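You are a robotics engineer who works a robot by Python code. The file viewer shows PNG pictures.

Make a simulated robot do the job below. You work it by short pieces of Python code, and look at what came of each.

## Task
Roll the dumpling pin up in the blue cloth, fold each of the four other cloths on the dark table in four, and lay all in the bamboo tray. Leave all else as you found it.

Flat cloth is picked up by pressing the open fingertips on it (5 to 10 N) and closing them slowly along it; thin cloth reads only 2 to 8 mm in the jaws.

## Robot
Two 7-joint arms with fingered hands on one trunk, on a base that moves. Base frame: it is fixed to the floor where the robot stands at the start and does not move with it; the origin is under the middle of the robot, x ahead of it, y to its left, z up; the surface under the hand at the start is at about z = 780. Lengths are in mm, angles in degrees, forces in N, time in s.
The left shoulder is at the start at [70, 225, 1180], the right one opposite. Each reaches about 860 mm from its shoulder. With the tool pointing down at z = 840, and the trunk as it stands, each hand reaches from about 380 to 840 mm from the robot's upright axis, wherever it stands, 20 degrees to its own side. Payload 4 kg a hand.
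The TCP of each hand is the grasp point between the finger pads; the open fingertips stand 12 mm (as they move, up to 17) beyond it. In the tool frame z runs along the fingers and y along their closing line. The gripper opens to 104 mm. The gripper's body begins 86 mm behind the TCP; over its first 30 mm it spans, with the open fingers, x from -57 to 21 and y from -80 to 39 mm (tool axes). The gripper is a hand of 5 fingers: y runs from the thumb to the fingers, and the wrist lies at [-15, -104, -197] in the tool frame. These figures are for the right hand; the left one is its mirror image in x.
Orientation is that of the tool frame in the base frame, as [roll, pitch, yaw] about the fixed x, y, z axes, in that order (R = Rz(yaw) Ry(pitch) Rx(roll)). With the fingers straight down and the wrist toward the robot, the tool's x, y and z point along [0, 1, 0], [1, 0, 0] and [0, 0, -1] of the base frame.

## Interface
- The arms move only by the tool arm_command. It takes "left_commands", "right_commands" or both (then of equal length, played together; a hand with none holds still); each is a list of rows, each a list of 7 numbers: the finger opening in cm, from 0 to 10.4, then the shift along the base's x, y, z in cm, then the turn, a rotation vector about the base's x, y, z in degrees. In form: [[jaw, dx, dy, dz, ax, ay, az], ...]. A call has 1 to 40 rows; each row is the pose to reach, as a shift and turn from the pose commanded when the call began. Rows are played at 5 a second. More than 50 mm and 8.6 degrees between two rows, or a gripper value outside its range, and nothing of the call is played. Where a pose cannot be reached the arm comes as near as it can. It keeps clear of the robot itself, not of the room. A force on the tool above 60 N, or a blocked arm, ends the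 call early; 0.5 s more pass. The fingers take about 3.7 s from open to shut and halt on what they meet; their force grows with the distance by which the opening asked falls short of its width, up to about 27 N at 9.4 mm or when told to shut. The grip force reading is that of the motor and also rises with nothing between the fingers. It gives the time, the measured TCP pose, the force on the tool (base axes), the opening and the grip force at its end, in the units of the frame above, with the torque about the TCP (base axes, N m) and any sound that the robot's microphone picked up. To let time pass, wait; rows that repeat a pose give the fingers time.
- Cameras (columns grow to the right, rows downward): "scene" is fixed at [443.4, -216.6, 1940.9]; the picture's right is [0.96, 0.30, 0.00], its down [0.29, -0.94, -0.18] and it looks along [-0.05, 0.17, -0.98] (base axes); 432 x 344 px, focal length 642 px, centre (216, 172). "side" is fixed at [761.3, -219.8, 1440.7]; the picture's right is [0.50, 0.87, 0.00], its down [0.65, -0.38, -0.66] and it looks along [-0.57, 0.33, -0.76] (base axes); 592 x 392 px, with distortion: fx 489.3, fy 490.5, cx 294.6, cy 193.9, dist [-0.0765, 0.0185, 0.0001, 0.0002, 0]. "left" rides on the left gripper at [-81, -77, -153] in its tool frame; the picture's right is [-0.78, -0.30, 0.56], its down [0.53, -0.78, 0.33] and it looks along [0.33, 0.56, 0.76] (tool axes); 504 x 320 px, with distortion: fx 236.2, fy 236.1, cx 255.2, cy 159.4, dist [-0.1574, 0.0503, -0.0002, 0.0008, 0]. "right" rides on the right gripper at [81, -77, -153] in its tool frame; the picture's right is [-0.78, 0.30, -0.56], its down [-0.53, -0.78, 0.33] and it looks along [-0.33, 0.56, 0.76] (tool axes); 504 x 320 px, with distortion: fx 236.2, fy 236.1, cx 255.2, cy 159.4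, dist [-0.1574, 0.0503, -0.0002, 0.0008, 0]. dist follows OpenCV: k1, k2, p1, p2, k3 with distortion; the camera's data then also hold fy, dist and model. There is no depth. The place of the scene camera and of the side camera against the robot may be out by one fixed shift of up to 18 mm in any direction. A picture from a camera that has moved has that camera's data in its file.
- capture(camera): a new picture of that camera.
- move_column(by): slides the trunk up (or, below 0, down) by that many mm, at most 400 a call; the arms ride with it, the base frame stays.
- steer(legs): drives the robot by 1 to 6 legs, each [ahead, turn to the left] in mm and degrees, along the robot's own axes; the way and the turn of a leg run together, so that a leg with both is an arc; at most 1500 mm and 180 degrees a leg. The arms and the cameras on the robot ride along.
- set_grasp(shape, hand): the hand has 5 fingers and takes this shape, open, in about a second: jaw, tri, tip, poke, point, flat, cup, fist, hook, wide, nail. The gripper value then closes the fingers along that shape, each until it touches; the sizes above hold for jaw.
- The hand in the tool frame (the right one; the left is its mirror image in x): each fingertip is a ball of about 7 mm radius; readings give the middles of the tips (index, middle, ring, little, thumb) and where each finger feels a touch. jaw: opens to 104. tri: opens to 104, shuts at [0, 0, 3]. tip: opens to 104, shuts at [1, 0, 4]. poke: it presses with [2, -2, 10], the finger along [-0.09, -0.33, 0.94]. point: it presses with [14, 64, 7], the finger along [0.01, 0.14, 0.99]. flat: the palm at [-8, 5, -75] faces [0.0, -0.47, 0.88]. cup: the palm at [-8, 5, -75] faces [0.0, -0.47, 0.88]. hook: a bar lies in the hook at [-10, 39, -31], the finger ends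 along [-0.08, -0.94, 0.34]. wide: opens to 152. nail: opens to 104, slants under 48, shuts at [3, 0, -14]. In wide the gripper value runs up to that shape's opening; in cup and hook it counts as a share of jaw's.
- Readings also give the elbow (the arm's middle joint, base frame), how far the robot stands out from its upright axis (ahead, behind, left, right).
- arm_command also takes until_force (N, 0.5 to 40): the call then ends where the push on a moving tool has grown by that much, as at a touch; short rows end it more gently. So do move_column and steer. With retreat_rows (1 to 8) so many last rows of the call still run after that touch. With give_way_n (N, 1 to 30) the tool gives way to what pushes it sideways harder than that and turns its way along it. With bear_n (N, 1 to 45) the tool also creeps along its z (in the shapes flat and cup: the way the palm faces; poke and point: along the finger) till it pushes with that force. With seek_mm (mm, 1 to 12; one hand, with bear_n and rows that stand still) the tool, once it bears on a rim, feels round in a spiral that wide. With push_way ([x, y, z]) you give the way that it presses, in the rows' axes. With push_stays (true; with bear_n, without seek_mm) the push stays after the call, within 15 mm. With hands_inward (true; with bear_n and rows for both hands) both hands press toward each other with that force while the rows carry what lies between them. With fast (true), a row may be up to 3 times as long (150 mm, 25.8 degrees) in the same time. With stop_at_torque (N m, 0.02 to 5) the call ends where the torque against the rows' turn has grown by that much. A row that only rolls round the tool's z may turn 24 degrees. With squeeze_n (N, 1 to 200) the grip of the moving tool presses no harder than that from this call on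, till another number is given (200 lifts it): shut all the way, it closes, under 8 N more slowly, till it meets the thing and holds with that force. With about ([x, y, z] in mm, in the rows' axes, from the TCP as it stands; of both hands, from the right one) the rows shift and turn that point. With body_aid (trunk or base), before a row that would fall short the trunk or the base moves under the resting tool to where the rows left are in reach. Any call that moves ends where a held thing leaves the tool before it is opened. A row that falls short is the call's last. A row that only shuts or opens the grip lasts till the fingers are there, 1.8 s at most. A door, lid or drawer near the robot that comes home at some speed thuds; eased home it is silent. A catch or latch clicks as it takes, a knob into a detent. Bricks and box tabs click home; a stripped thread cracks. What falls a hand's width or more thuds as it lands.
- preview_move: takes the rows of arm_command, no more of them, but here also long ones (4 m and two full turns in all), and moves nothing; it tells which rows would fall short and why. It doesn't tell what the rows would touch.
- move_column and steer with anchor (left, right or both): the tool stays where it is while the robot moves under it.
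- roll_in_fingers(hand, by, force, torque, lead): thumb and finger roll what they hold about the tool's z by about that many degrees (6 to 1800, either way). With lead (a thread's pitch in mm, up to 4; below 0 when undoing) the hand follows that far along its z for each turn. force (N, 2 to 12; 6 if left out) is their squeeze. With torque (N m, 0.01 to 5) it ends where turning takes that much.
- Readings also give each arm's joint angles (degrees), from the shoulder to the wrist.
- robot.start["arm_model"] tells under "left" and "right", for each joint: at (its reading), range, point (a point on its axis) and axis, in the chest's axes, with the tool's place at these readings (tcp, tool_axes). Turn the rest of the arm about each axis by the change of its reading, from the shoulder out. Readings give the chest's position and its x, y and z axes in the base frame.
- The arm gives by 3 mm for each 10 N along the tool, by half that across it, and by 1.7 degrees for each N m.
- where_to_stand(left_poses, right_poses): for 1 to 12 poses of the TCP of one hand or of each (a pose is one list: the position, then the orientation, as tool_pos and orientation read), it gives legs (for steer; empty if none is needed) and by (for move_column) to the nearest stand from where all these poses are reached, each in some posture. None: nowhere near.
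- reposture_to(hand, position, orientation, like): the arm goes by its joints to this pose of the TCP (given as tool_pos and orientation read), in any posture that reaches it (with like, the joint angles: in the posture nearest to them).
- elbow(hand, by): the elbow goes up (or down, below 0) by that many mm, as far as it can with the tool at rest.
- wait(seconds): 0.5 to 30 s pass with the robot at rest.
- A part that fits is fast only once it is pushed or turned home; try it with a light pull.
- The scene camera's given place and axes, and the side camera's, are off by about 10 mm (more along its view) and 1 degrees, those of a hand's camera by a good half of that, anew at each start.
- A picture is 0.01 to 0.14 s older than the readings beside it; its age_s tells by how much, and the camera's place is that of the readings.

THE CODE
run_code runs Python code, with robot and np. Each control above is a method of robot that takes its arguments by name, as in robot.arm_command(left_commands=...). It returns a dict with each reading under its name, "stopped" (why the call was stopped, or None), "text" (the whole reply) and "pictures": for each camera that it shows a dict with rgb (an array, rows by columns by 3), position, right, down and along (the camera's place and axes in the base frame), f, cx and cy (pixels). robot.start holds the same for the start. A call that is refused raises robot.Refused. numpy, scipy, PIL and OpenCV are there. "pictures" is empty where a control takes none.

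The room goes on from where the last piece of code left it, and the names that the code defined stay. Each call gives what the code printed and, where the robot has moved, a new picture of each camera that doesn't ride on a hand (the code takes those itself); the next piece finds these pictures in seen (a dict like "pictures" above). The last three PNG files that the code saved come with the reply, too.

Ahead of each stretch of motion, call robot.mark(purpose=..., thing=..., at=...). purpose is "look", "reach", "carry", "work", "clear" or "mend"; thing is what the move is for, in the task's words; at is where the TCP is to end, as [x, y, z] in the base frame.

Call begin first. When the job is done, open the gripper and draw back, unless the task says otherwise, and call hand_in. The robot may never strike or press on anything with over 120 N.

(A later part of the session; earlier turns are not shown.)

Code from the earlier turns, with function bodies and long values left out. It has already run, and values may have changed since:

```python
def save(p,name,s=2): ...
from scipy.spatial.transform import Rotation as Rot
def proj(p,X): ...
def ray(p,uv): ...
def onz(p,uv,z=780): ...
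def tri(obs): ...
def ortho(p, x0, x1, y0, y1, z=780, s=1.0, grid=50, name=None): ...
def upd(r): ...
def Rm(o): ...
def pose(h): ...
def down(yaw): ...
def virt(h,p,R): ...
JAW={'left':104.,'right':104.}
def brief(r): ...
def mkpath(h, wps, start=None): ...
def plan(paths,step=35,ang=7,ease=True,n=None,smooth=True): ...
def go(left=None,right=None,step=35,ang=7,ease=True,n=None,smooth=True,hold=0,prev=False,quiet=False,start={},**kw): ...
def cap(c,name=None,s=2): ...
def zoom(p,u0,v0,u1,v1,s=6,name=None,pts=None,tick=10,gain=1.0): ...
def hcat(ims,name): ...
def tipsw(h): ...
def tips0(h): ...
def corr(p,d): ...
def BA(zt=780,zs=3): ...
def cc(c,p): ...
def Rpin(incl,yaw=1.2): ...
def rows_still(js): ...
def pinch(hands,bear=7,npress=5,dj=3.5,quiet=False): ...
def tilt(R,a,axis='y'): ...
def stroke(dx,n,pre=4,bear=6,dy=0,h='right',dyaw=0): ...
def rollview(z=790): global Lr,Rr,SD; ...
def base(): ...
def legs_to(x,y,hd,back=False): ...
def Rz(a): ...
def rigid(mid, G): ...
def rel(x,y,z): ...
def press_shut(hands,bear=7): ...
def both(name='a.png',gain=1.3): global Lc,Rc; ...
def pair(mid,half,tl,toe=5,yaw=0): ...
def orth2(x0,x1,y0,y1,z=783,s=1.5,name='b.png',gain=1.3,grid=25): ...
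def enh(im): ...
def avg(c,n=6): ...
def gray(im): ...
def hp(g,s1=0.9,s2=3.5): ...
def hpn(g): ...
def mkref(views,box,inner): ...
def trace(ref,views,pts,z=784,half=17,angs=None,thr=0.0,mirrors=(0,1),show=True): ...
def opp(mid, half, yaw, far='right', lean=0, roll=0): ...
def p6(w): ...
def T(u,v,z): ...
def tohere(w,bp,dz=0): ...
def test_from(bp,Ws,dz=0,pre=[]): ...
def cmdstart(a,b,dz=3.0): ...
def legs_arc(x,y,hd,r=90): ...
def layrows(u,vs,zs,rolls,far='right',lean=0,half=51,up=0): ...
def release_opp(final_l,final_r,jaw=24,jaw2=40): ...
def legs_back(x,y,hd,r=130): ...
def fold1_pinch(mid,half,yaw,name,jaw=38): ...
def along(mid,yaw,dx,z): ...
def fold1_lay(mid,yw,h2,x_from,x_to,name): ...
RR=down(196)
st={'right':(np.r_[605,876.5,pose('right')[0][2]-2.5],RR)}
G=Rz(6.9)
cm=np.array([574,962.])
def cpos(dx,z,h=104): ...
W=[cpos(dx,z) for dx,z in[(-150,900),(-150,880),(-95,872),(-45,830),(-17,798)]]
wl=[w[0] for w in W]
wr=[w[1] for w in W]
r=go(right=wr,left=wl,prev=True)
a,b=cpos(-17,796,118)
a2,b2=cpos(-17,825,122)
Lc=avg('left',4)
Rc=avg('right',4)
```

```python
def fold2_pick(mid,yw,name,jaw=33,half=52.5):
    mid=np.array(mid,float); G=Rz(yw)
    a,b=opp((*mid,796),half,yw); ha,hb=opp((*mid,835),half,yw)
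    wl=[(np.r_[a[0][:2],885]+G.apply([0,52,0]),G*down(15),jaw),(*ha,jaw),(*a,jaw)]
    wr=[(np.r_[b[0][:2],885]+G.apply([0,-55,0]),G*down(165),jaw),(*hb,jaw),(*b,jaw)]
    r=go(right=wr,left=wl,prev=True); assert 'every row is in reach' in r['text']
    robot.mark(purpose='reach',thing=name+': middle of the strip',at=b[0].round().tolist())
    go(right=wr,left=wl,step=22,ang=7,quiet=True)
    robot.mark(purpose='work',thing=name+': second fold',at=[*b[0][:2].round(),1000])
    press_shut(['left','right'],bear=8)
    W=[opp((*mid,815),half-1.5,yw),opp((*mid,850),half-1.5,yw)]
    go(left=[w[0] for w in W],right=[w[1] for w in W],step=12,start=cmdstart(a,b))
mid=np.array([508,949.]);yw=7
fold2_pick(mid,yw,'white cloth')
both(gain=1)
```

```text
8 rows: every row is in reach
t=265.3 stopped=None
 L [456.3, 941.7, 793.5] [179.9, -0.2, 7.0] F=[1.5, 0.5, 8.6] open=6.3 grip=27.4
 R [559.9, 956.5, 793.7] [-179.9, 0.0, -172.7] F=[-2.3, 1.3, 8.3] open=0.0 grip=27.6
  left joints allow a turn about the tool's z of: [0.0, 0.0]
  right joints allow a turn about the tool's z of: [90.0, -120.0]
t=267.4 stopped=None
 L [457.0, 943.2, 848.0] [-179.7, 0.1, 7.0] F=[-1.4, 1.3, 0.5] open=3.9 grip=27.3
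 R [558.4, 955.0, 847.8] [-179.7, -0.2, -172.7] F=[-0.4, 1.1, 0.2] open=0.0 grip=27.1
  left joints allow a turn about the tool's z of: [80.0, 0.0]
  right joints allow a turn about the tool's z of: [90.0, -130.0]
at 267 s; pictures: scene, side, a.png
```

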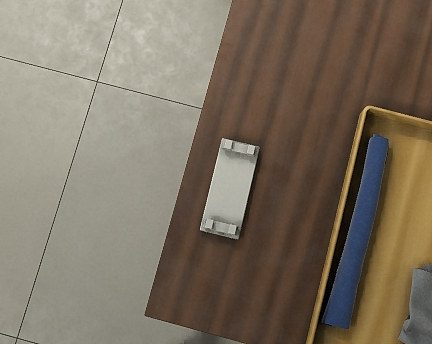

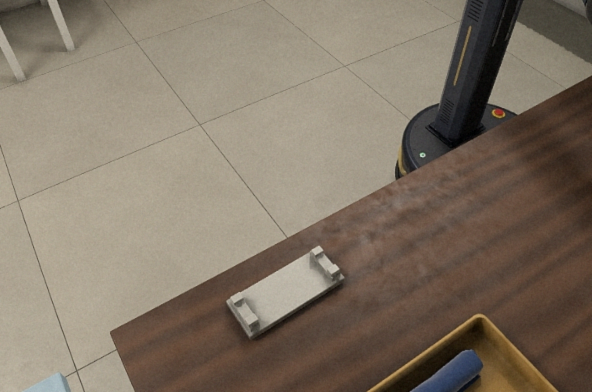

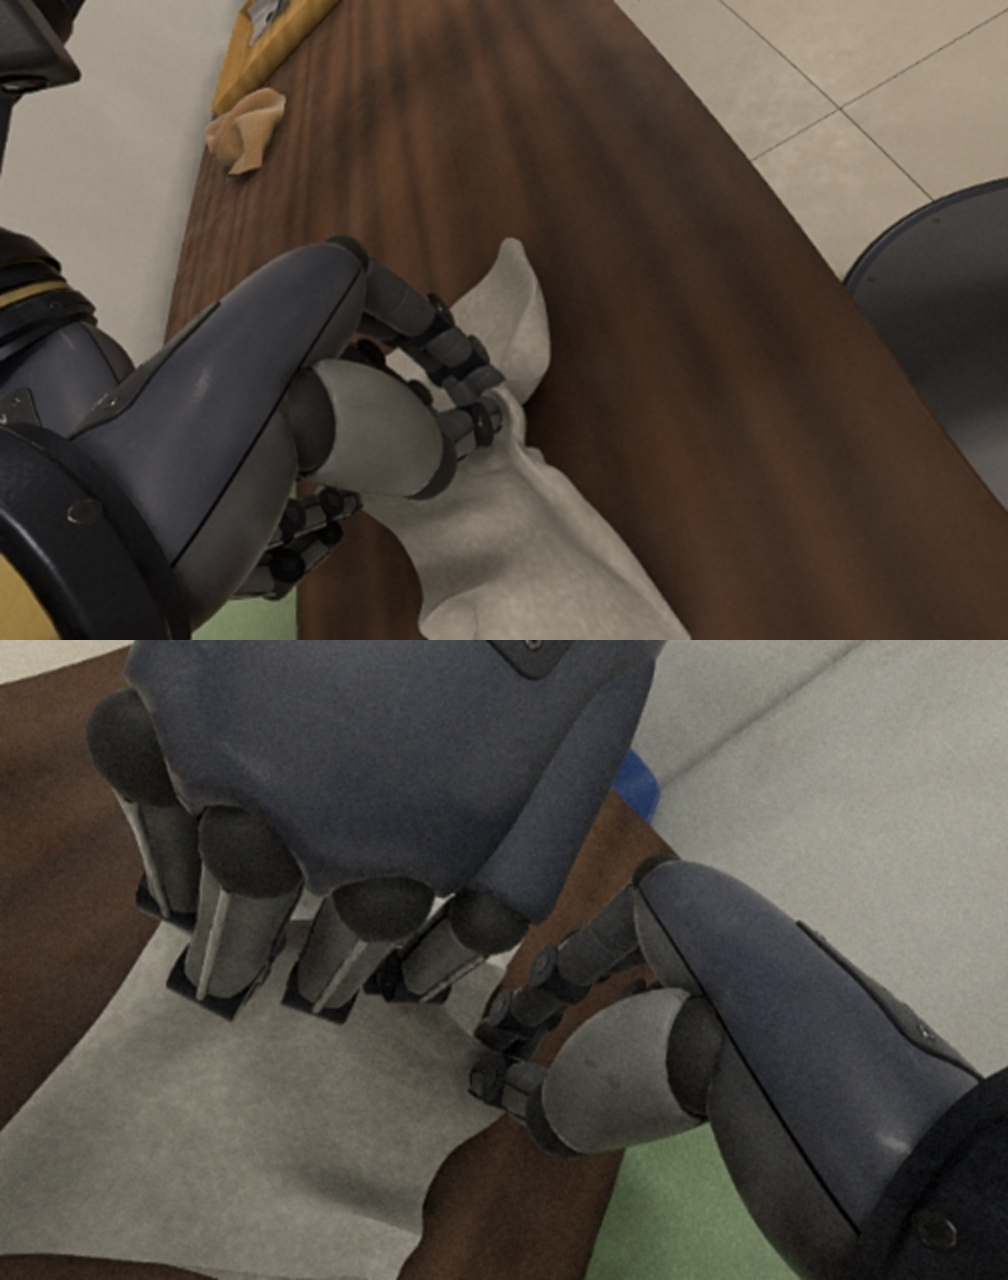

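```python
W=[opp((*mid,930),51,yw),opp((520,950,1000),51,8)]
go(left=[w[0] for w in W],right=[w[1] for w in W],step=18)
both(gain=1)
wl,wr=layrows(57,[-75,-50,25,118,157],[965,926,903,827,803],-np.array([0,0,.25,.75,1])*8,lean=9,up=5)
for bp in[(310,90,-6),(295,90,-6),(295,110,-8),(295,70,-3)]:
    test_from(bp,list(zip(wl,wr)))
```

```text
t=269.9 stopped=None
 L [469.1, 942.7, 999.8] [179.7, 0.0, 8.0] F=[-0.7, 1.7, -0.9] open=3.9 grip=27.1
 R [570.4, 957.2, 1000.5] [179.8, -0.1, -172.3] F=[1.7, 0.2, -1.6] open=0.0 grip=27.2
  left joints allow a turn about the tool's z of: [80.0, -180.0]
  right joints allow a turn about the tool's z of: [90.0, -120.0]
(310, 90, -6) 0 14 rows: every row is in reach
(295, 90, -6) 0 14 rows: every row is in reach
(295, 110, -8) 0 15 rows: every row is in reach
(295, 70, -3) 0 14 rows: every row is in reach
at 272 s; pictures: scene, side, a.png
```

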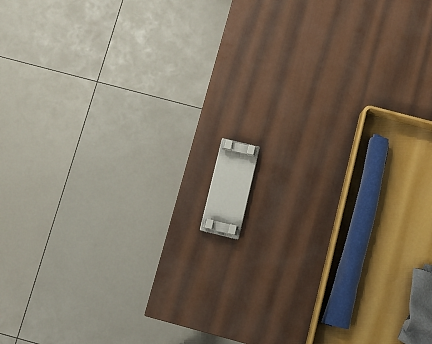

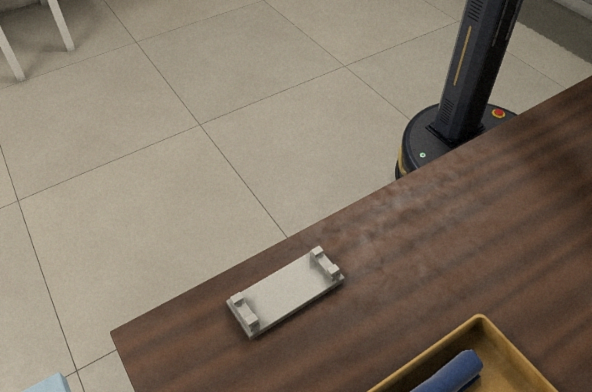

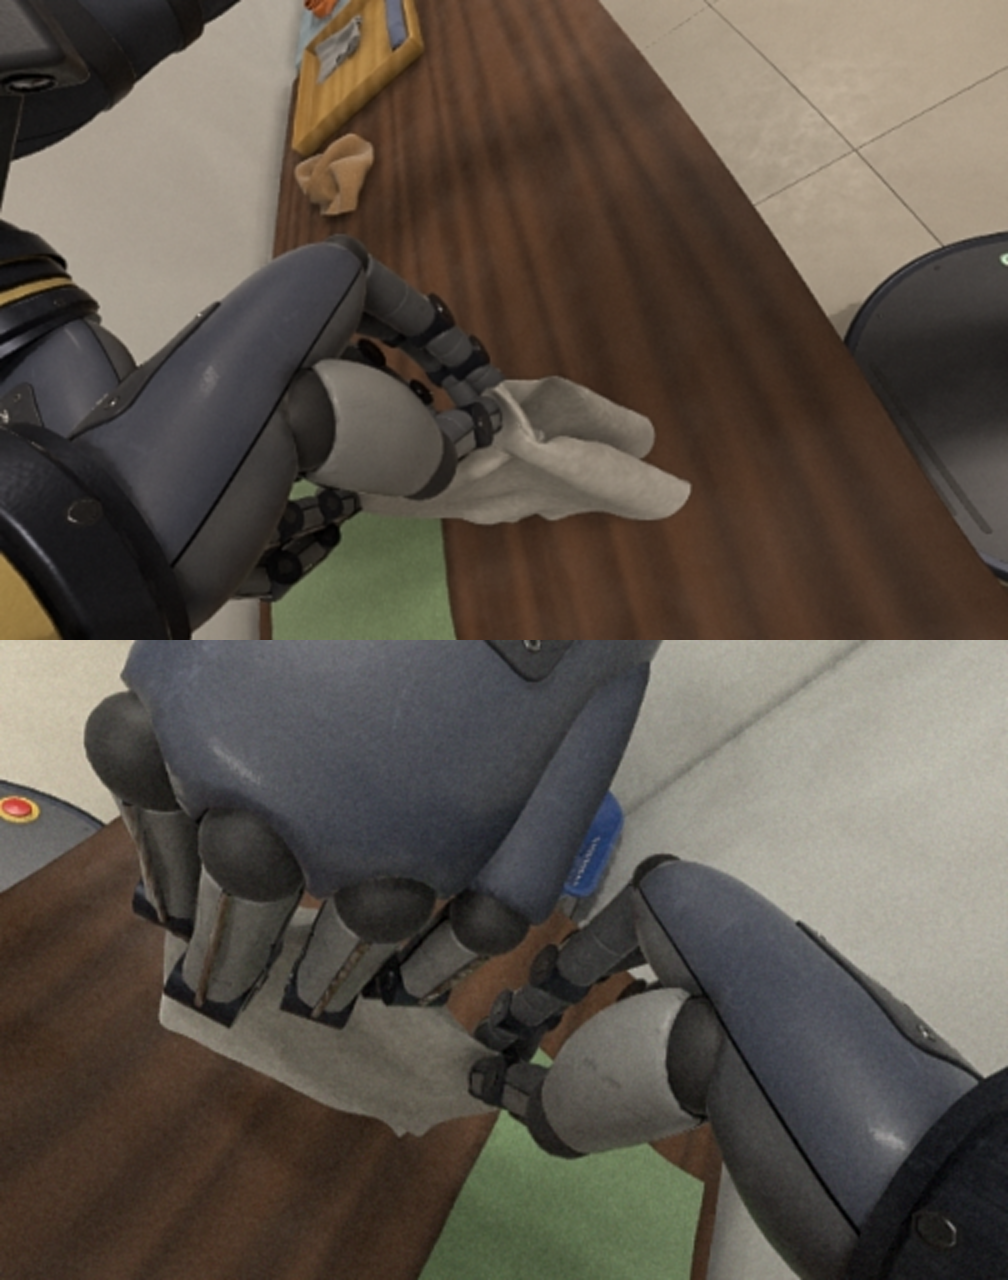

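```python
lg=legs_arc(300,95,-10,r=110);print(lg)
robot.mark(purpose='carry',thing='white cloth',at=[830,-15,1000])
r=upd(robot.steer(legs=lg)); brief(r); print(base())
both(gain=1)
wl,wr=layrows(57,[-62,-45,25,118,157],[960,928,903,827,803],-np.array([0,0,.25,.75,1])*8,lean=9,up=5)
r=go(left=wl,right=wr,prev=True,step=20)
```

```text
[[0, -80.3], [789.8, 0], [128.3, 66.8]]
t=283.2 stopped=None
 L [732.4, -6.0, 1000.3] [179.7, 0.0, -4.1] F=[-0.4, 3.0, -1.7] open=3.3 grip=27.3
 R [833.8, -13.7, 999.8] [179.9, -0.1, 175.9] F=[-0.2, 1.0, 2.3] open=0.0 grip=26.6
(array([305.2,  90.2]), -8.632470802419865)
22 rows: every row is in reach
at 285 s; pictures: scene, side, a.png
```

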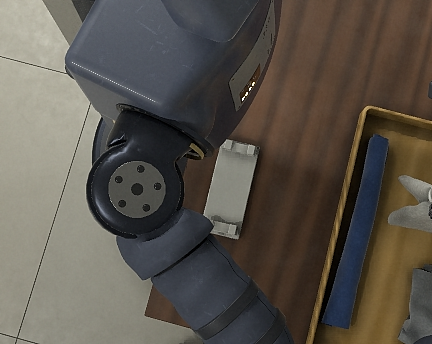

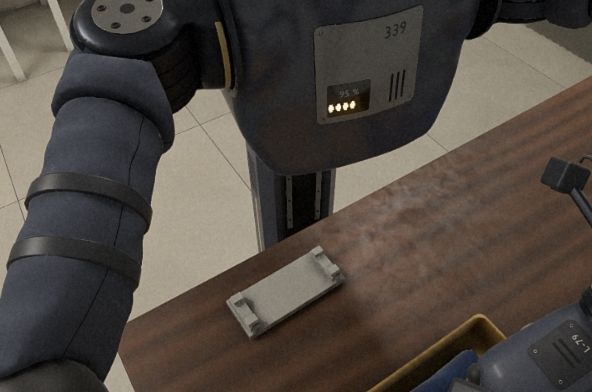

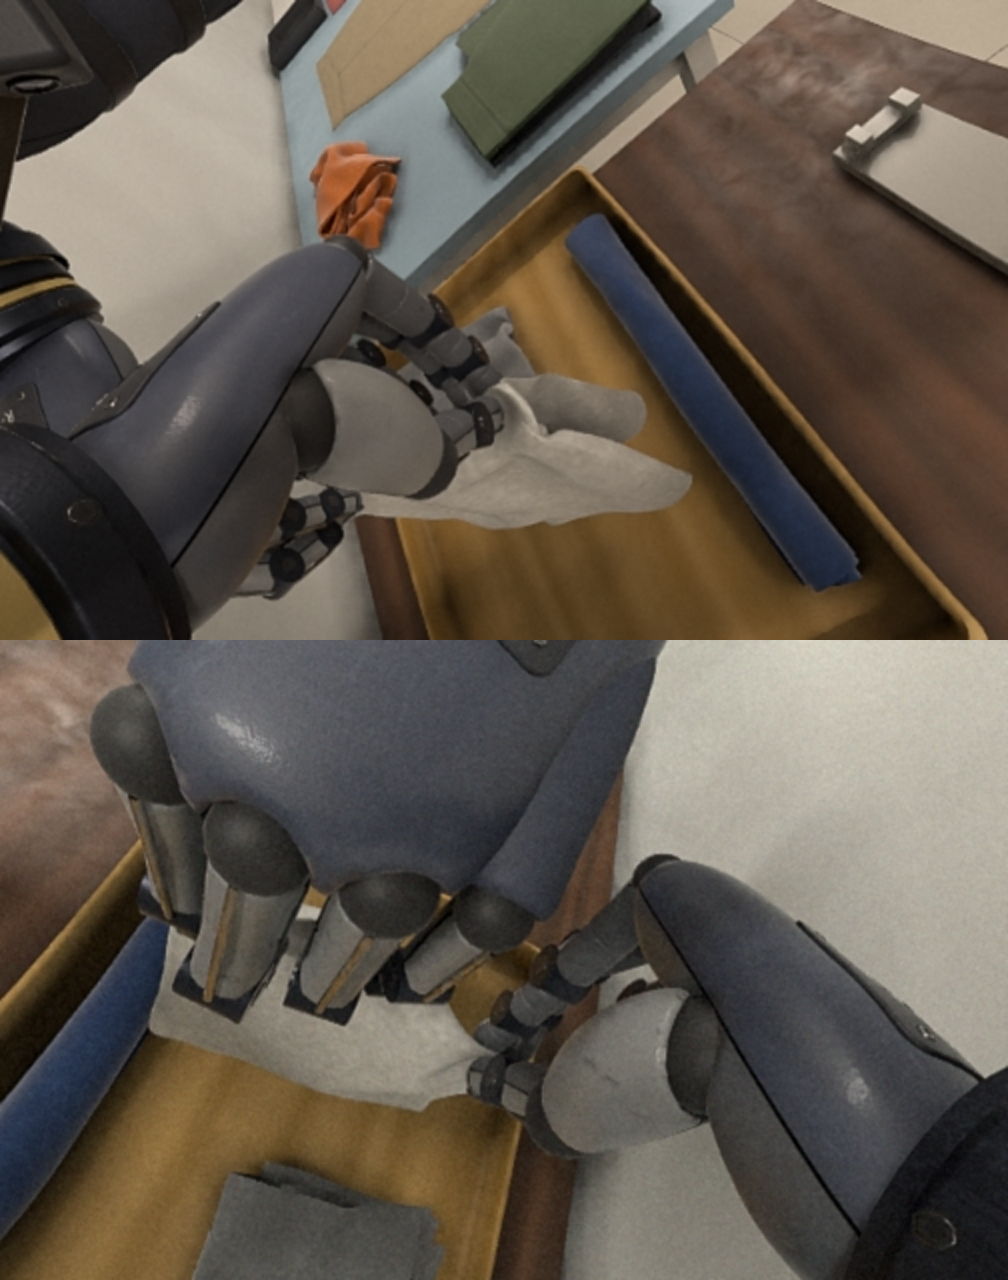

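```python
robot.mark(purpose='carry',thing='white cloth',at=wr[-1][0].round().tolist())
go(left=wl,right=wr,step=18)
hd=base()[1]
robot.mark(purpose='clear',thing='white cloth',at=rel(490,-160,980).round().tolist())
release_opp((rel(500,160,980),down(60+hd)),(rel(490,-160,980),down(120+hd)))
Lc=avg('left',3);Rc=avg('right',3)
hcat([enh(zoom(Lc,200,0,504,280,2.2,tick=20)),enh(zoom(Rc,0,0,304,320,2.2,tick=20))],'a.png')
orth2(620,1000,-260,200,z=790,s=1.35,gain=1.1)
```

```text
t=290.5 stopped=None
 L [798.2, 111.4, 805.0] [171.7, -9.3, 3.3] F=[0.0, 0.7, 1.4] open=3.3 grip=27.4
 R [900.5, 115.3, 808.7] [-171.9, 9.2, -176.8] F=[-1.2, -0.4, 0.9] open=0.0 grip=27.0
  left joints allow a turn about the tool's z of: [0.0, 0.0]
  right joints allow a turn about the tool's z of: [90.0, -20.0]
17 rows: every row is in reach
t=295.5 stopped=None
 L [823.2, 174.1, 980.0] [179.9, 0.0, 51.4] F=[0.0, -0.8, 0.4] open=39.3 grip=0.0
 R [765.2, -140.2, 980.0] [179.9, 0.0, 111.5] F=[1.4, 0.9, -1.2] open=39.0 grip=0.1
  left joints allow a turn about the tool's z of: [200.0, -130.0]
  right joints allow a turn about the tool's z of: [130.0, -200.0]
at 295 s; pictures: scene, side, a.png, b.png
```

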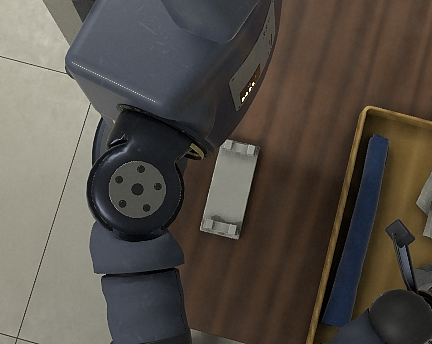

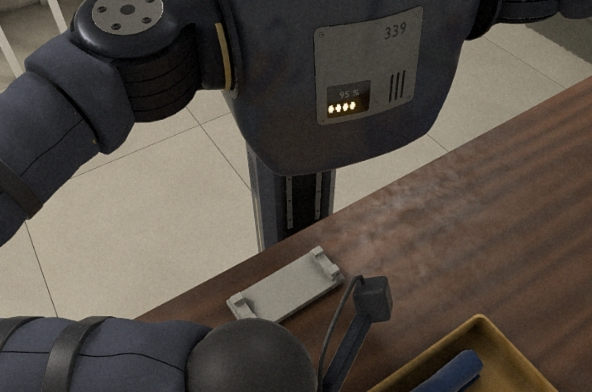

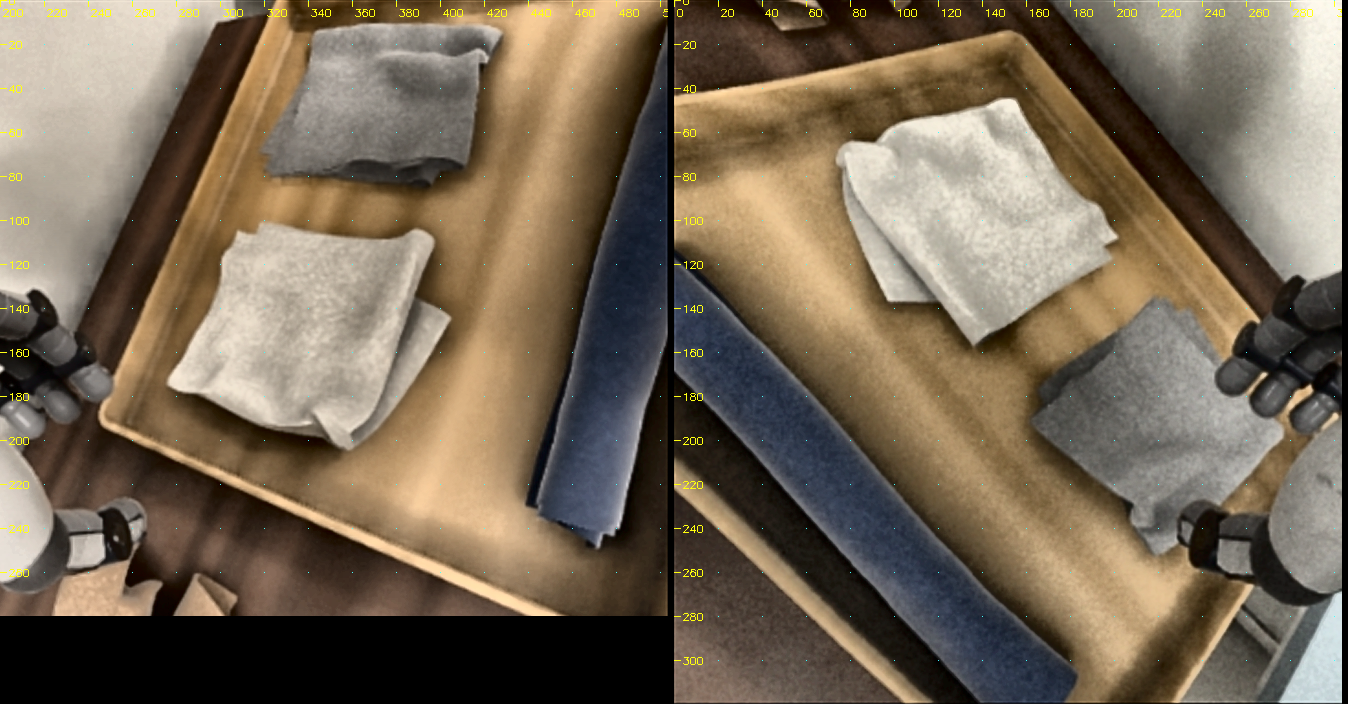

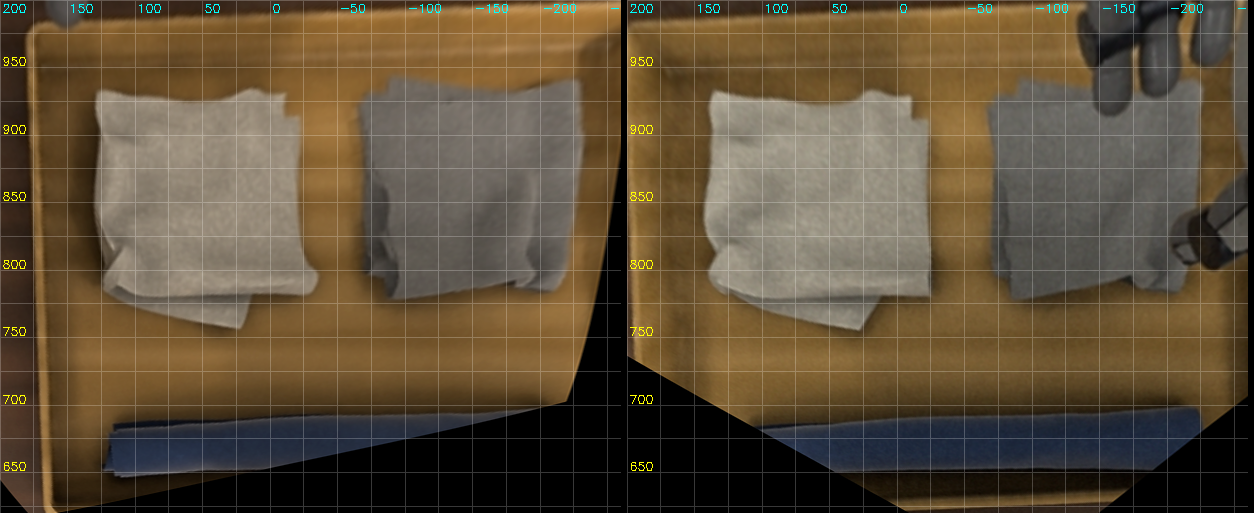

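```python
robot.mark(purpose='mend',thing='white cloth: square the upper half',at=[788,-6,801])
RR=down(92)
wr=[((785,-12,850),RR,20),((788,-6,803),RR,20)]
r=go(right=wr,prev=True); assert 'every row is in reach' in r['text']
go(right=wr,step=20,quiet=True)
press_shut(['right'],bear=4)
both(gain=1)
orth2(700,980,-120,200,z=792,s=1.9,gain=1.1)
```

```text
8 rows: every row is in reach
t=301.5 stopped=None
 L [822.6, 174.3, 980.5] [179.9, 0.0, 51.3] F=[-0.1, 0.8, -0.2] open=39.3 grip=0.1
 R [787.2, -6.5, 800.9] [-179.9, -0.2, 91.8] F=[0.1, -0.4, 4.0] open=0.0 grip=27.0
  right joints allow a turn about the tool's z of: [110.0, -220.0]
at 302 s; pictures: scene, side, a.png, b.png
```

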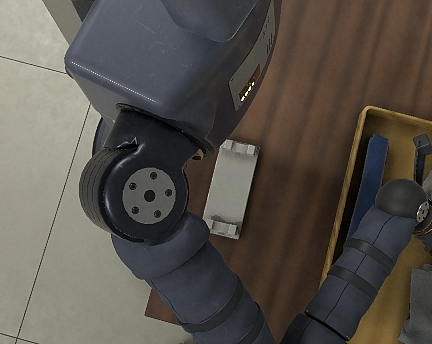

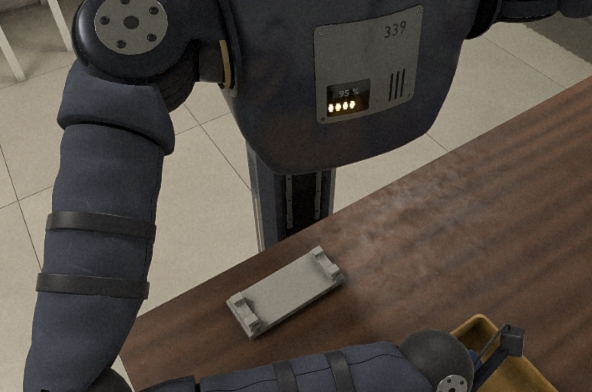

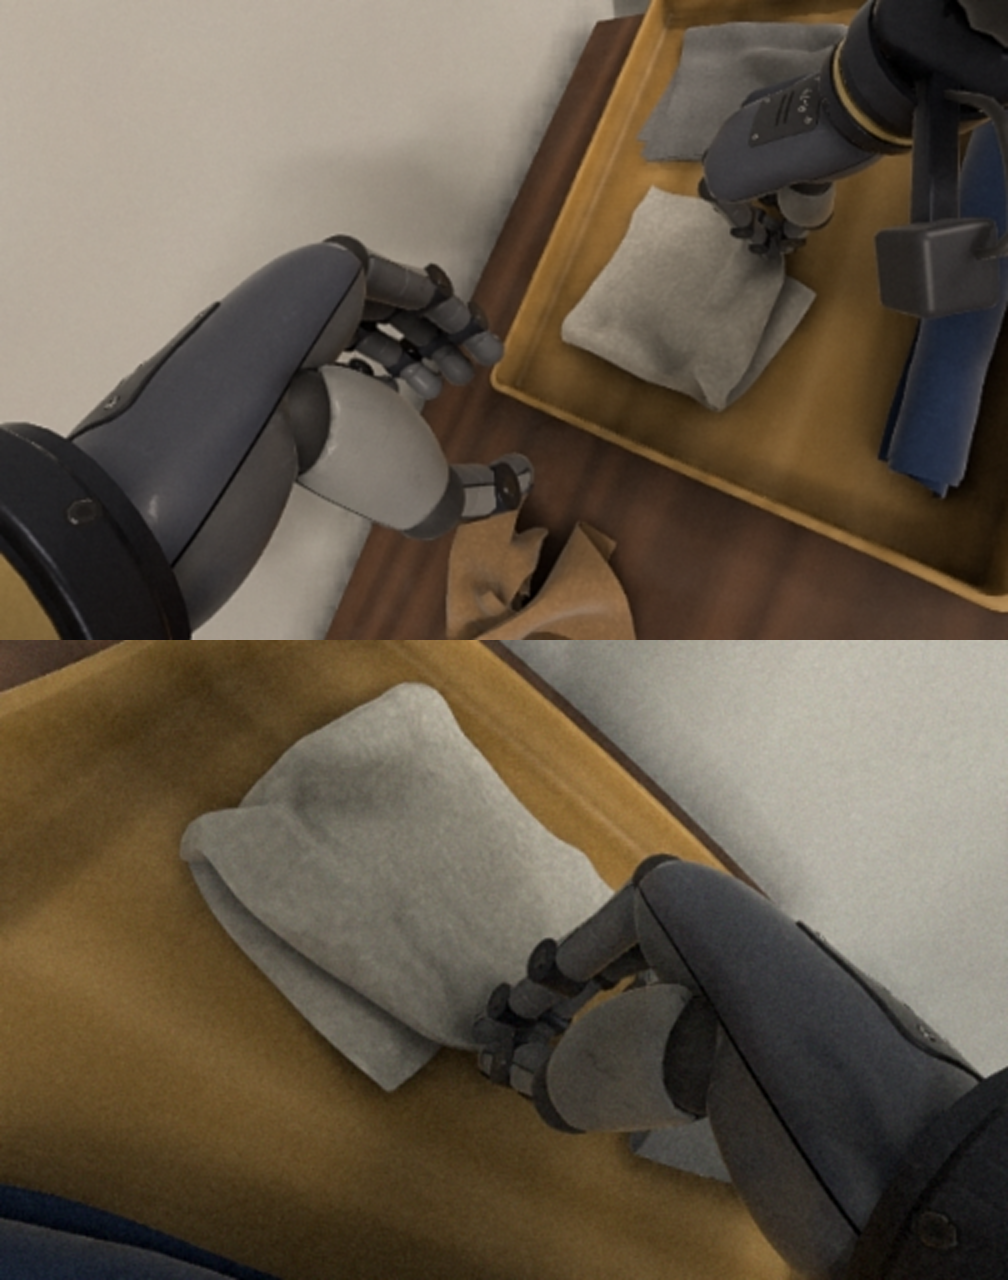

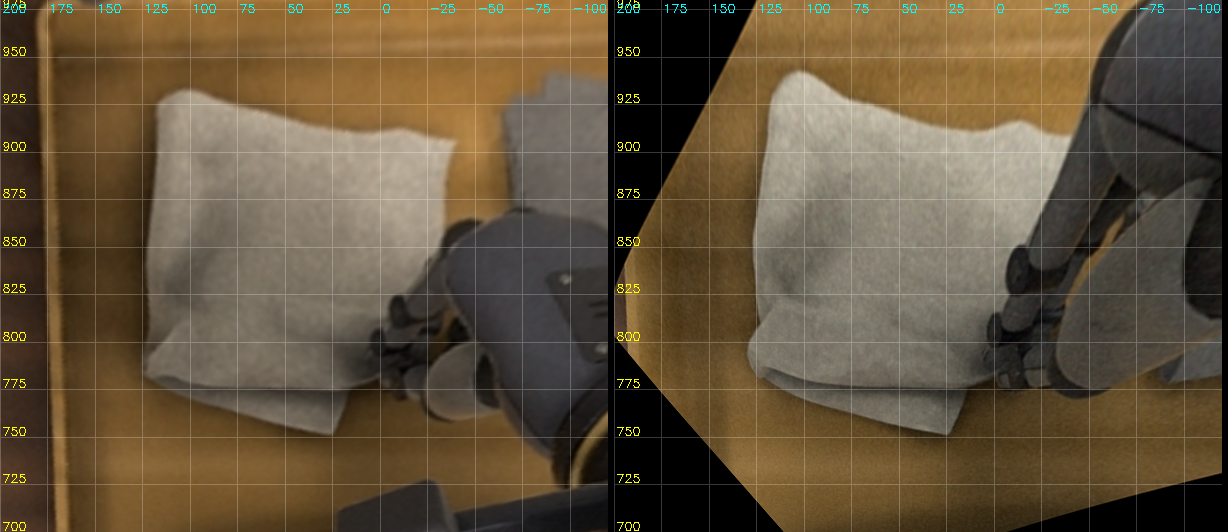

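```python
st={'right':(np.r_[788,-6,pose('right')[0][2]-1.5],RR)}
go(right=[((783,4,814),down(90)),((770,28,816),down(84)),((764,37,808),down(81))],step=6,start=st)
both(gain=1)
orth2(700,980,-120,200,z=792,s=1.9,gain=1.1)
```

```text
t=304.3 stopped=None
 L [823.0, 174.2, 980.3] [179.9, 0.0, 51.3] F=[-0.3, 0.6, 0.0] open=39.3 grip=0.0
 R [763.4, 36.4, 807.6] [-179.7, -0.2, 81.0] F=[0.6, -1.1, 0.2] open=0.0 grip=27.4
  right joints allow a turn about the tool's z of: [90.0, -210.0]
at 304 s; pictures: scene, side, a.png, b.png
```

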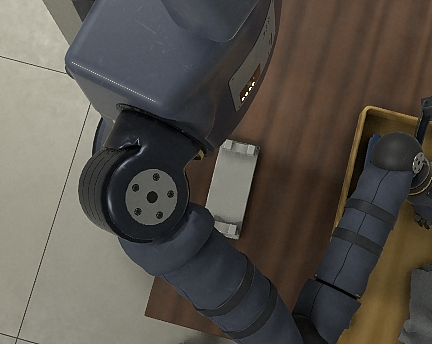

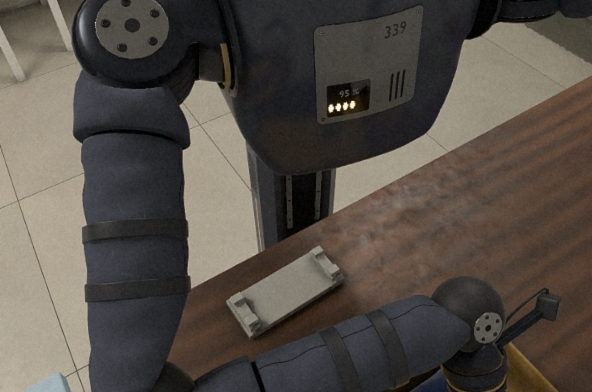

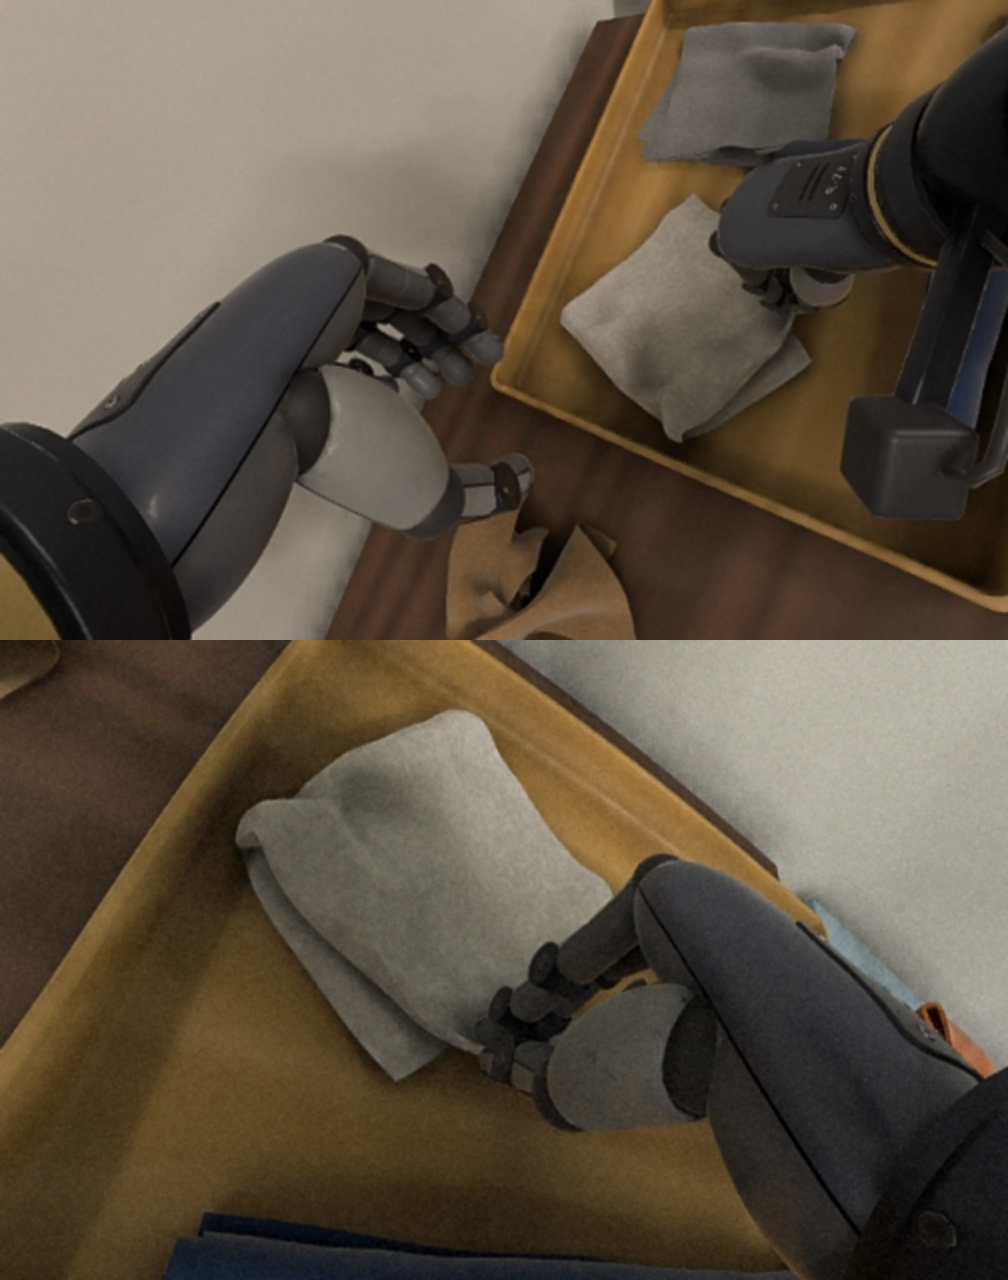

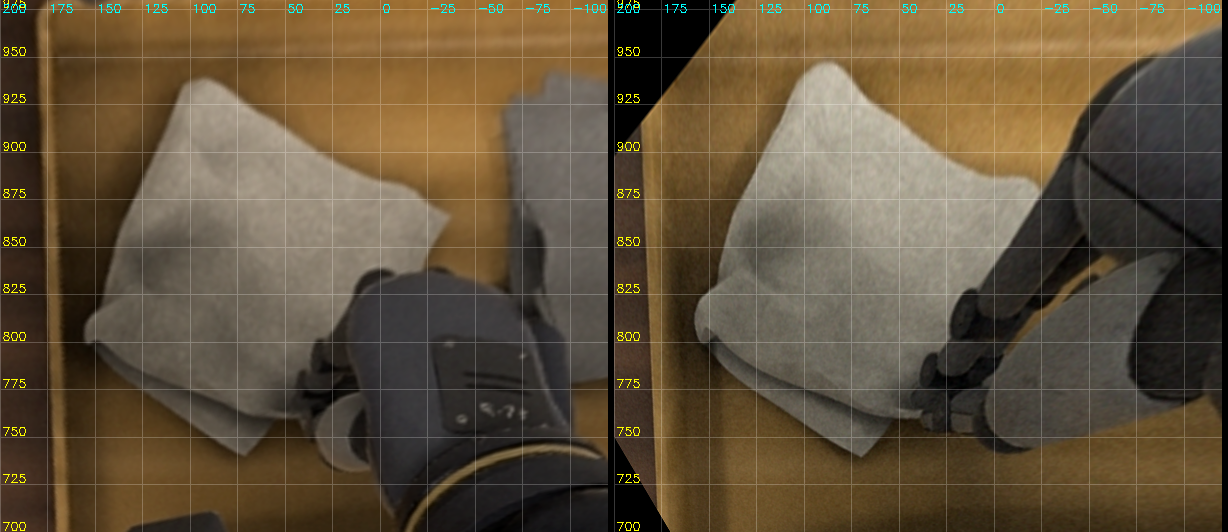

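```python
go(right=[((776,16,806),down(86)),((793,-8,803),down(94))],step=7,quiet=True)
go(right=[((793,-8,803.5),None,20)],n=1,hold=3,ease=False,quiet=True)
hd=base()[1]
go(right=[((790,-14,845),down(98),30),(rel(490,-160,980),down(120+hd),40)],step=24)
Lc=avg('left',3);Rc=avg('right',3)
orth2(700,980,-120,200,z=790,s=1.9,gain=1.1)
hcat([enh(zoom(Lc,240,70,440,240,3,tick=20)),enh(zoom(Rc,40,20,240,190,3,tick=20))],'a.png')
```

```text
t=310.7 stopped=None
 L [823.0, 174.3, 980.3] [179.9, 0.0, 51.3] F=[0.1, 0.8, 0.2] open=39.3 grip=0.1
 R [766.4, -141.0, 980.5] [179.7, 0.0, 111.2] F=[-0.8, 0.2, -0.5] open=39.9 grip=0.1
  right joints allow a turn about the tool's z of: [130.0, -200.0]
at 311 s; pictures: scene, side, b.png, a.png
```

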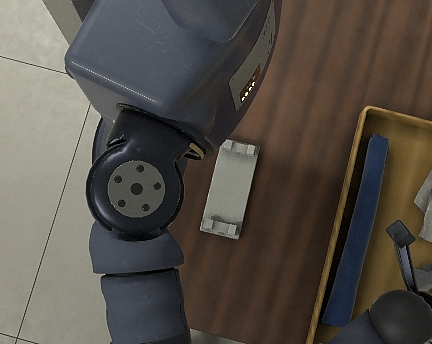

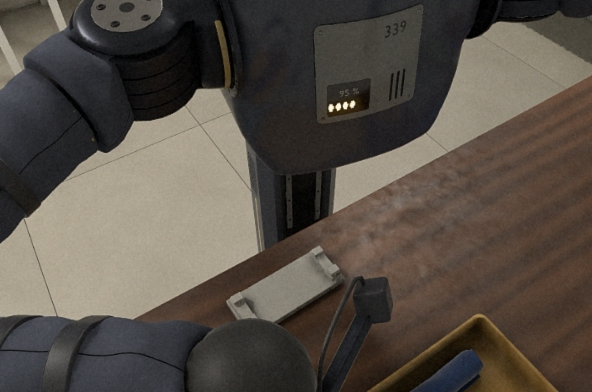

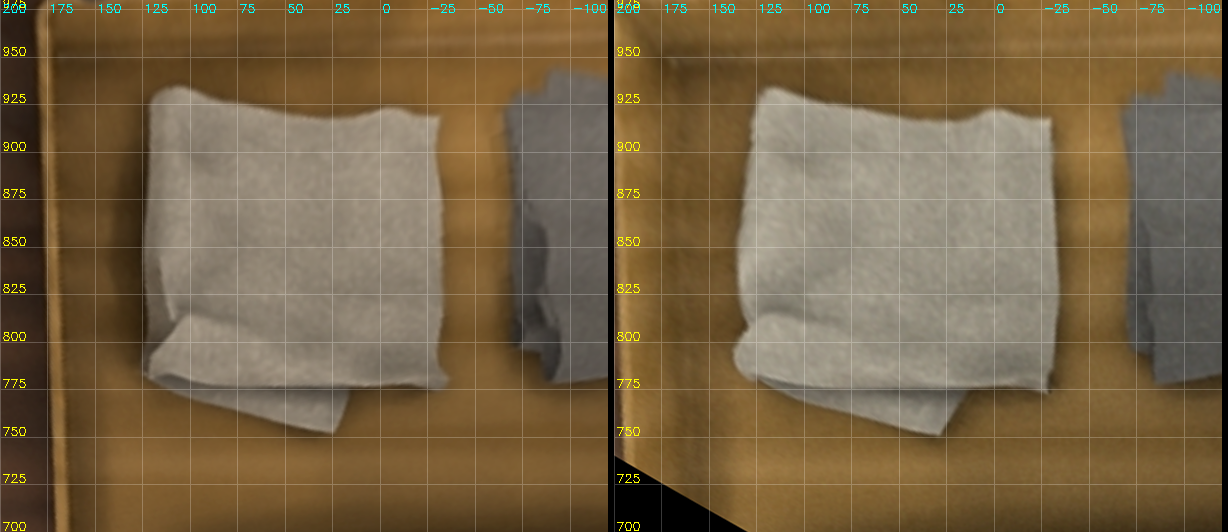

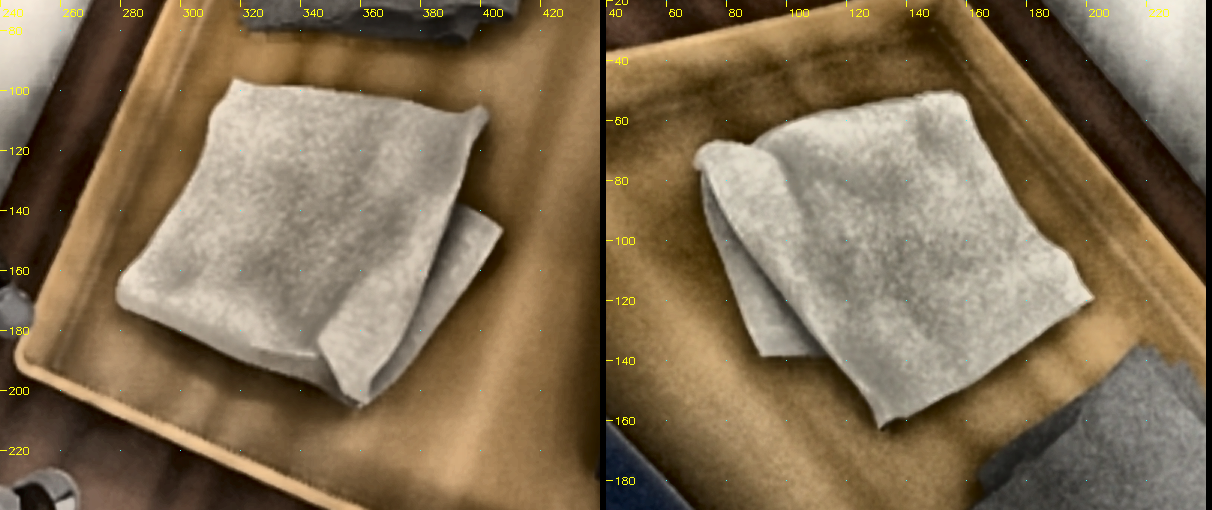

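```python
RL=Rz(23.5)*Rot.from_euler('x',-3,degrees=True)*tilt(down(0),-14)
tp=np.array([775,8,805.])
print((tp+RL.apply([[-6,27,4.3],[10.7,27,4.1],[0,-27,2.5]])).round(1))
wl=[(tp+[0,10,45],RL,40),(tp,RL,40)]
r=go(left=wl,prev=True); assert 'every row is in reach' in r['text']
robot.mark(purpose='mend',thing='white cloth: slide the halves together',at=tp.tolist())
go(left=wl,step=22)
r=upd(robot.arm_command(left_commands=rows_still([40]*4+[10,10,10]),bear_n=5)); brief(r); JAW['left']=10
both(gain=1)
orth2(700,980,-120,200,z=790,s=1.9,gain=1.1)
```

```text
[[781.5 -18.9 800.8]
 [796.2 -12.3 805. ]
 [764.9  32.9 801.2]]
9 rows: every row is in reach
t=313.8 stopped=None
 L [774.6, 6.7, 807.2] [176.7, -13.7, 24.3] F=[1.2, 1.2, 3.8] open=39.6 grip=0.0
 R [765.2, -140.5, 980.6] [179.7, 0.1, 111.2] F=[1.8, -0.5, -0.4] open=39.9 grip=0.1
  left joints allow a turn about the tool's z of: [30.0, -90.0]
t=316.3 stopped=None
 L [777.1, 7.5, 799.6] [176.7, -13.8, 24.3] F=[-0.2, 0.0, 4.8] open=7.8 grip=2.3
 R [765.4, -140.7, 980.4] [179.7, 0.1, 111.2] F=[1.9, -0.5, -0.4] open=39.9 grip=0.1
  left joints allow a turn about the tool's z of: [30.0, -90.0]
at 316 s; pictures: scene, side, a.png, b.png
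```

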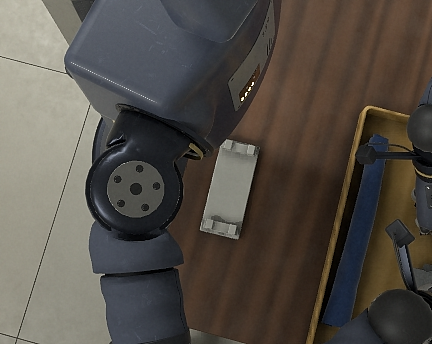

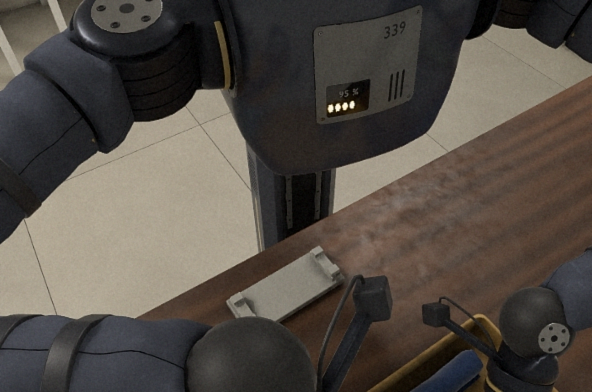

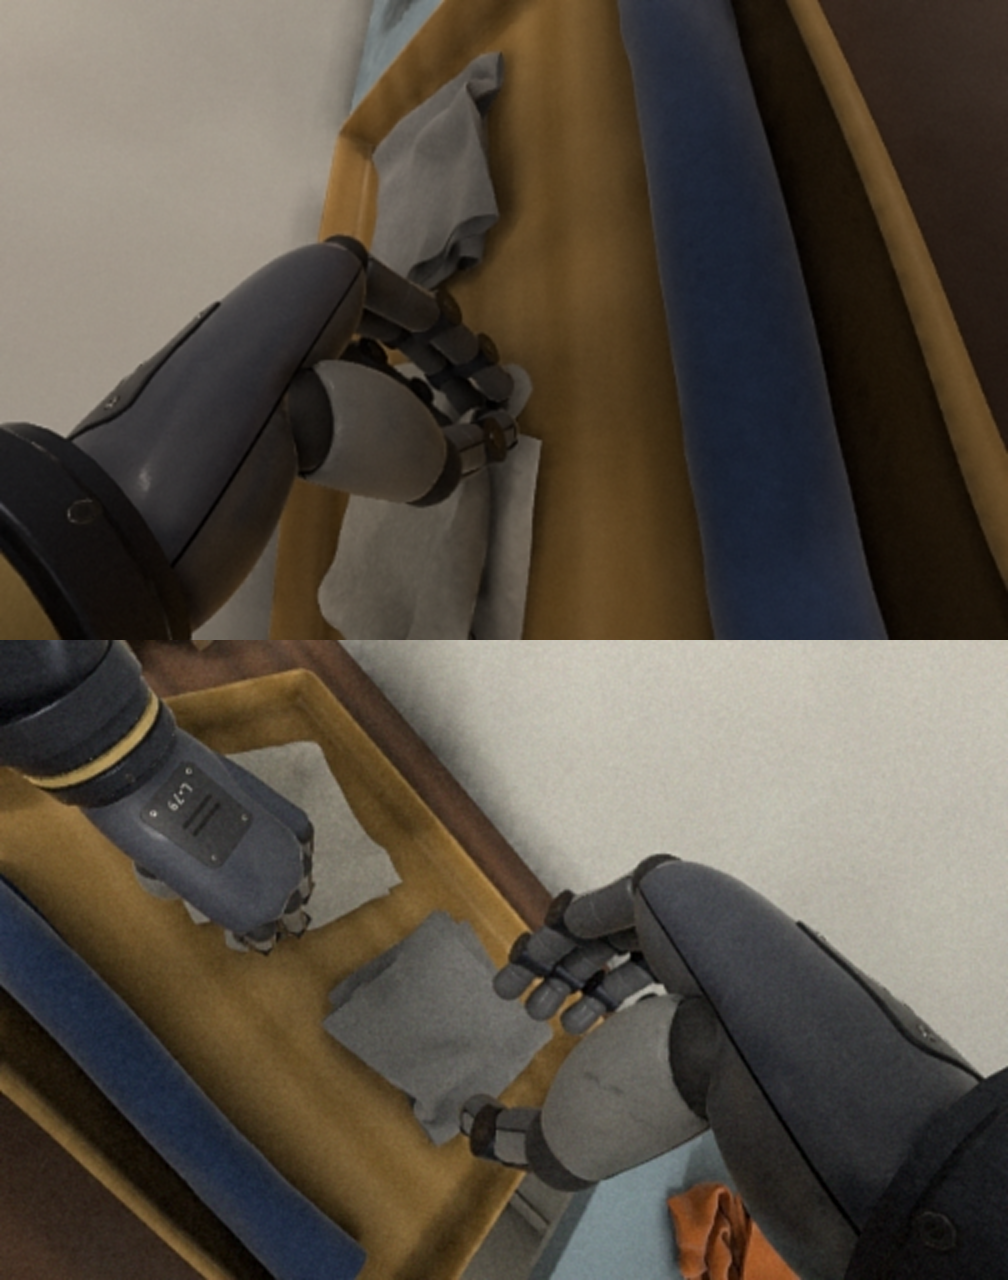

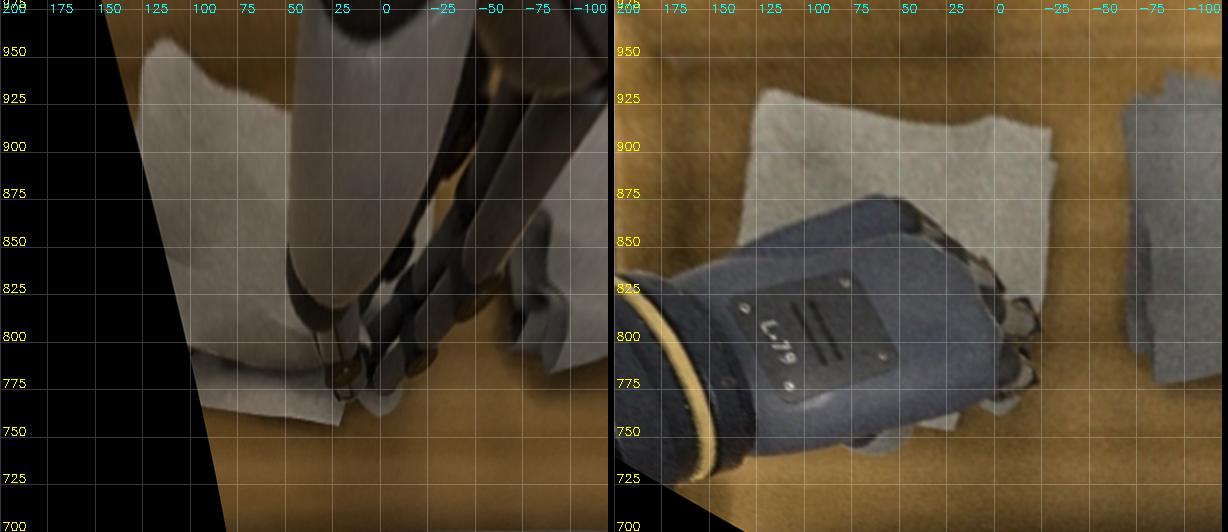

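```python
robot.mark(purpose='clear',thing='white cloth',at=rel(500,160,980).round().tolist())
p,R=pose('left');hd=base()[1]
go(left=[(p+[0,0,9],R,16),(p+[0,4,30],R,28)],step=6,quiet=True)
go(left=[(rel(500,160,980),down(60+hd),40)],step=26)
Lc=avg('left',3);Rc=avg('right',3)
orth2(700,980,-120,200,z=790,s=1.9,gain=1.1)
hcat([enh(zoom(Lc,240,70,440,240,3,tick=20)),enh(zoom(Rc,40,20,240,190,3,tick=20))],'a.png')
```

```text
t=320.6 stopped=None
 L [823.5, 173.9, 980.8] [179.8, 0.1, 51.3] F=[-1.7, 1.7, -1.0] open=38.4 grip=0.0
 R [765.8, -140.6, 980.3] [179.7, 0.1, 111.2] F=[1.0, 0.2, 0.4] open=39.9 grip=0.0
  left joints allow a turn about the tool's z of: [200.0, -130.0]
at 321 s; pictures: scene, side, b.png, a.png
```

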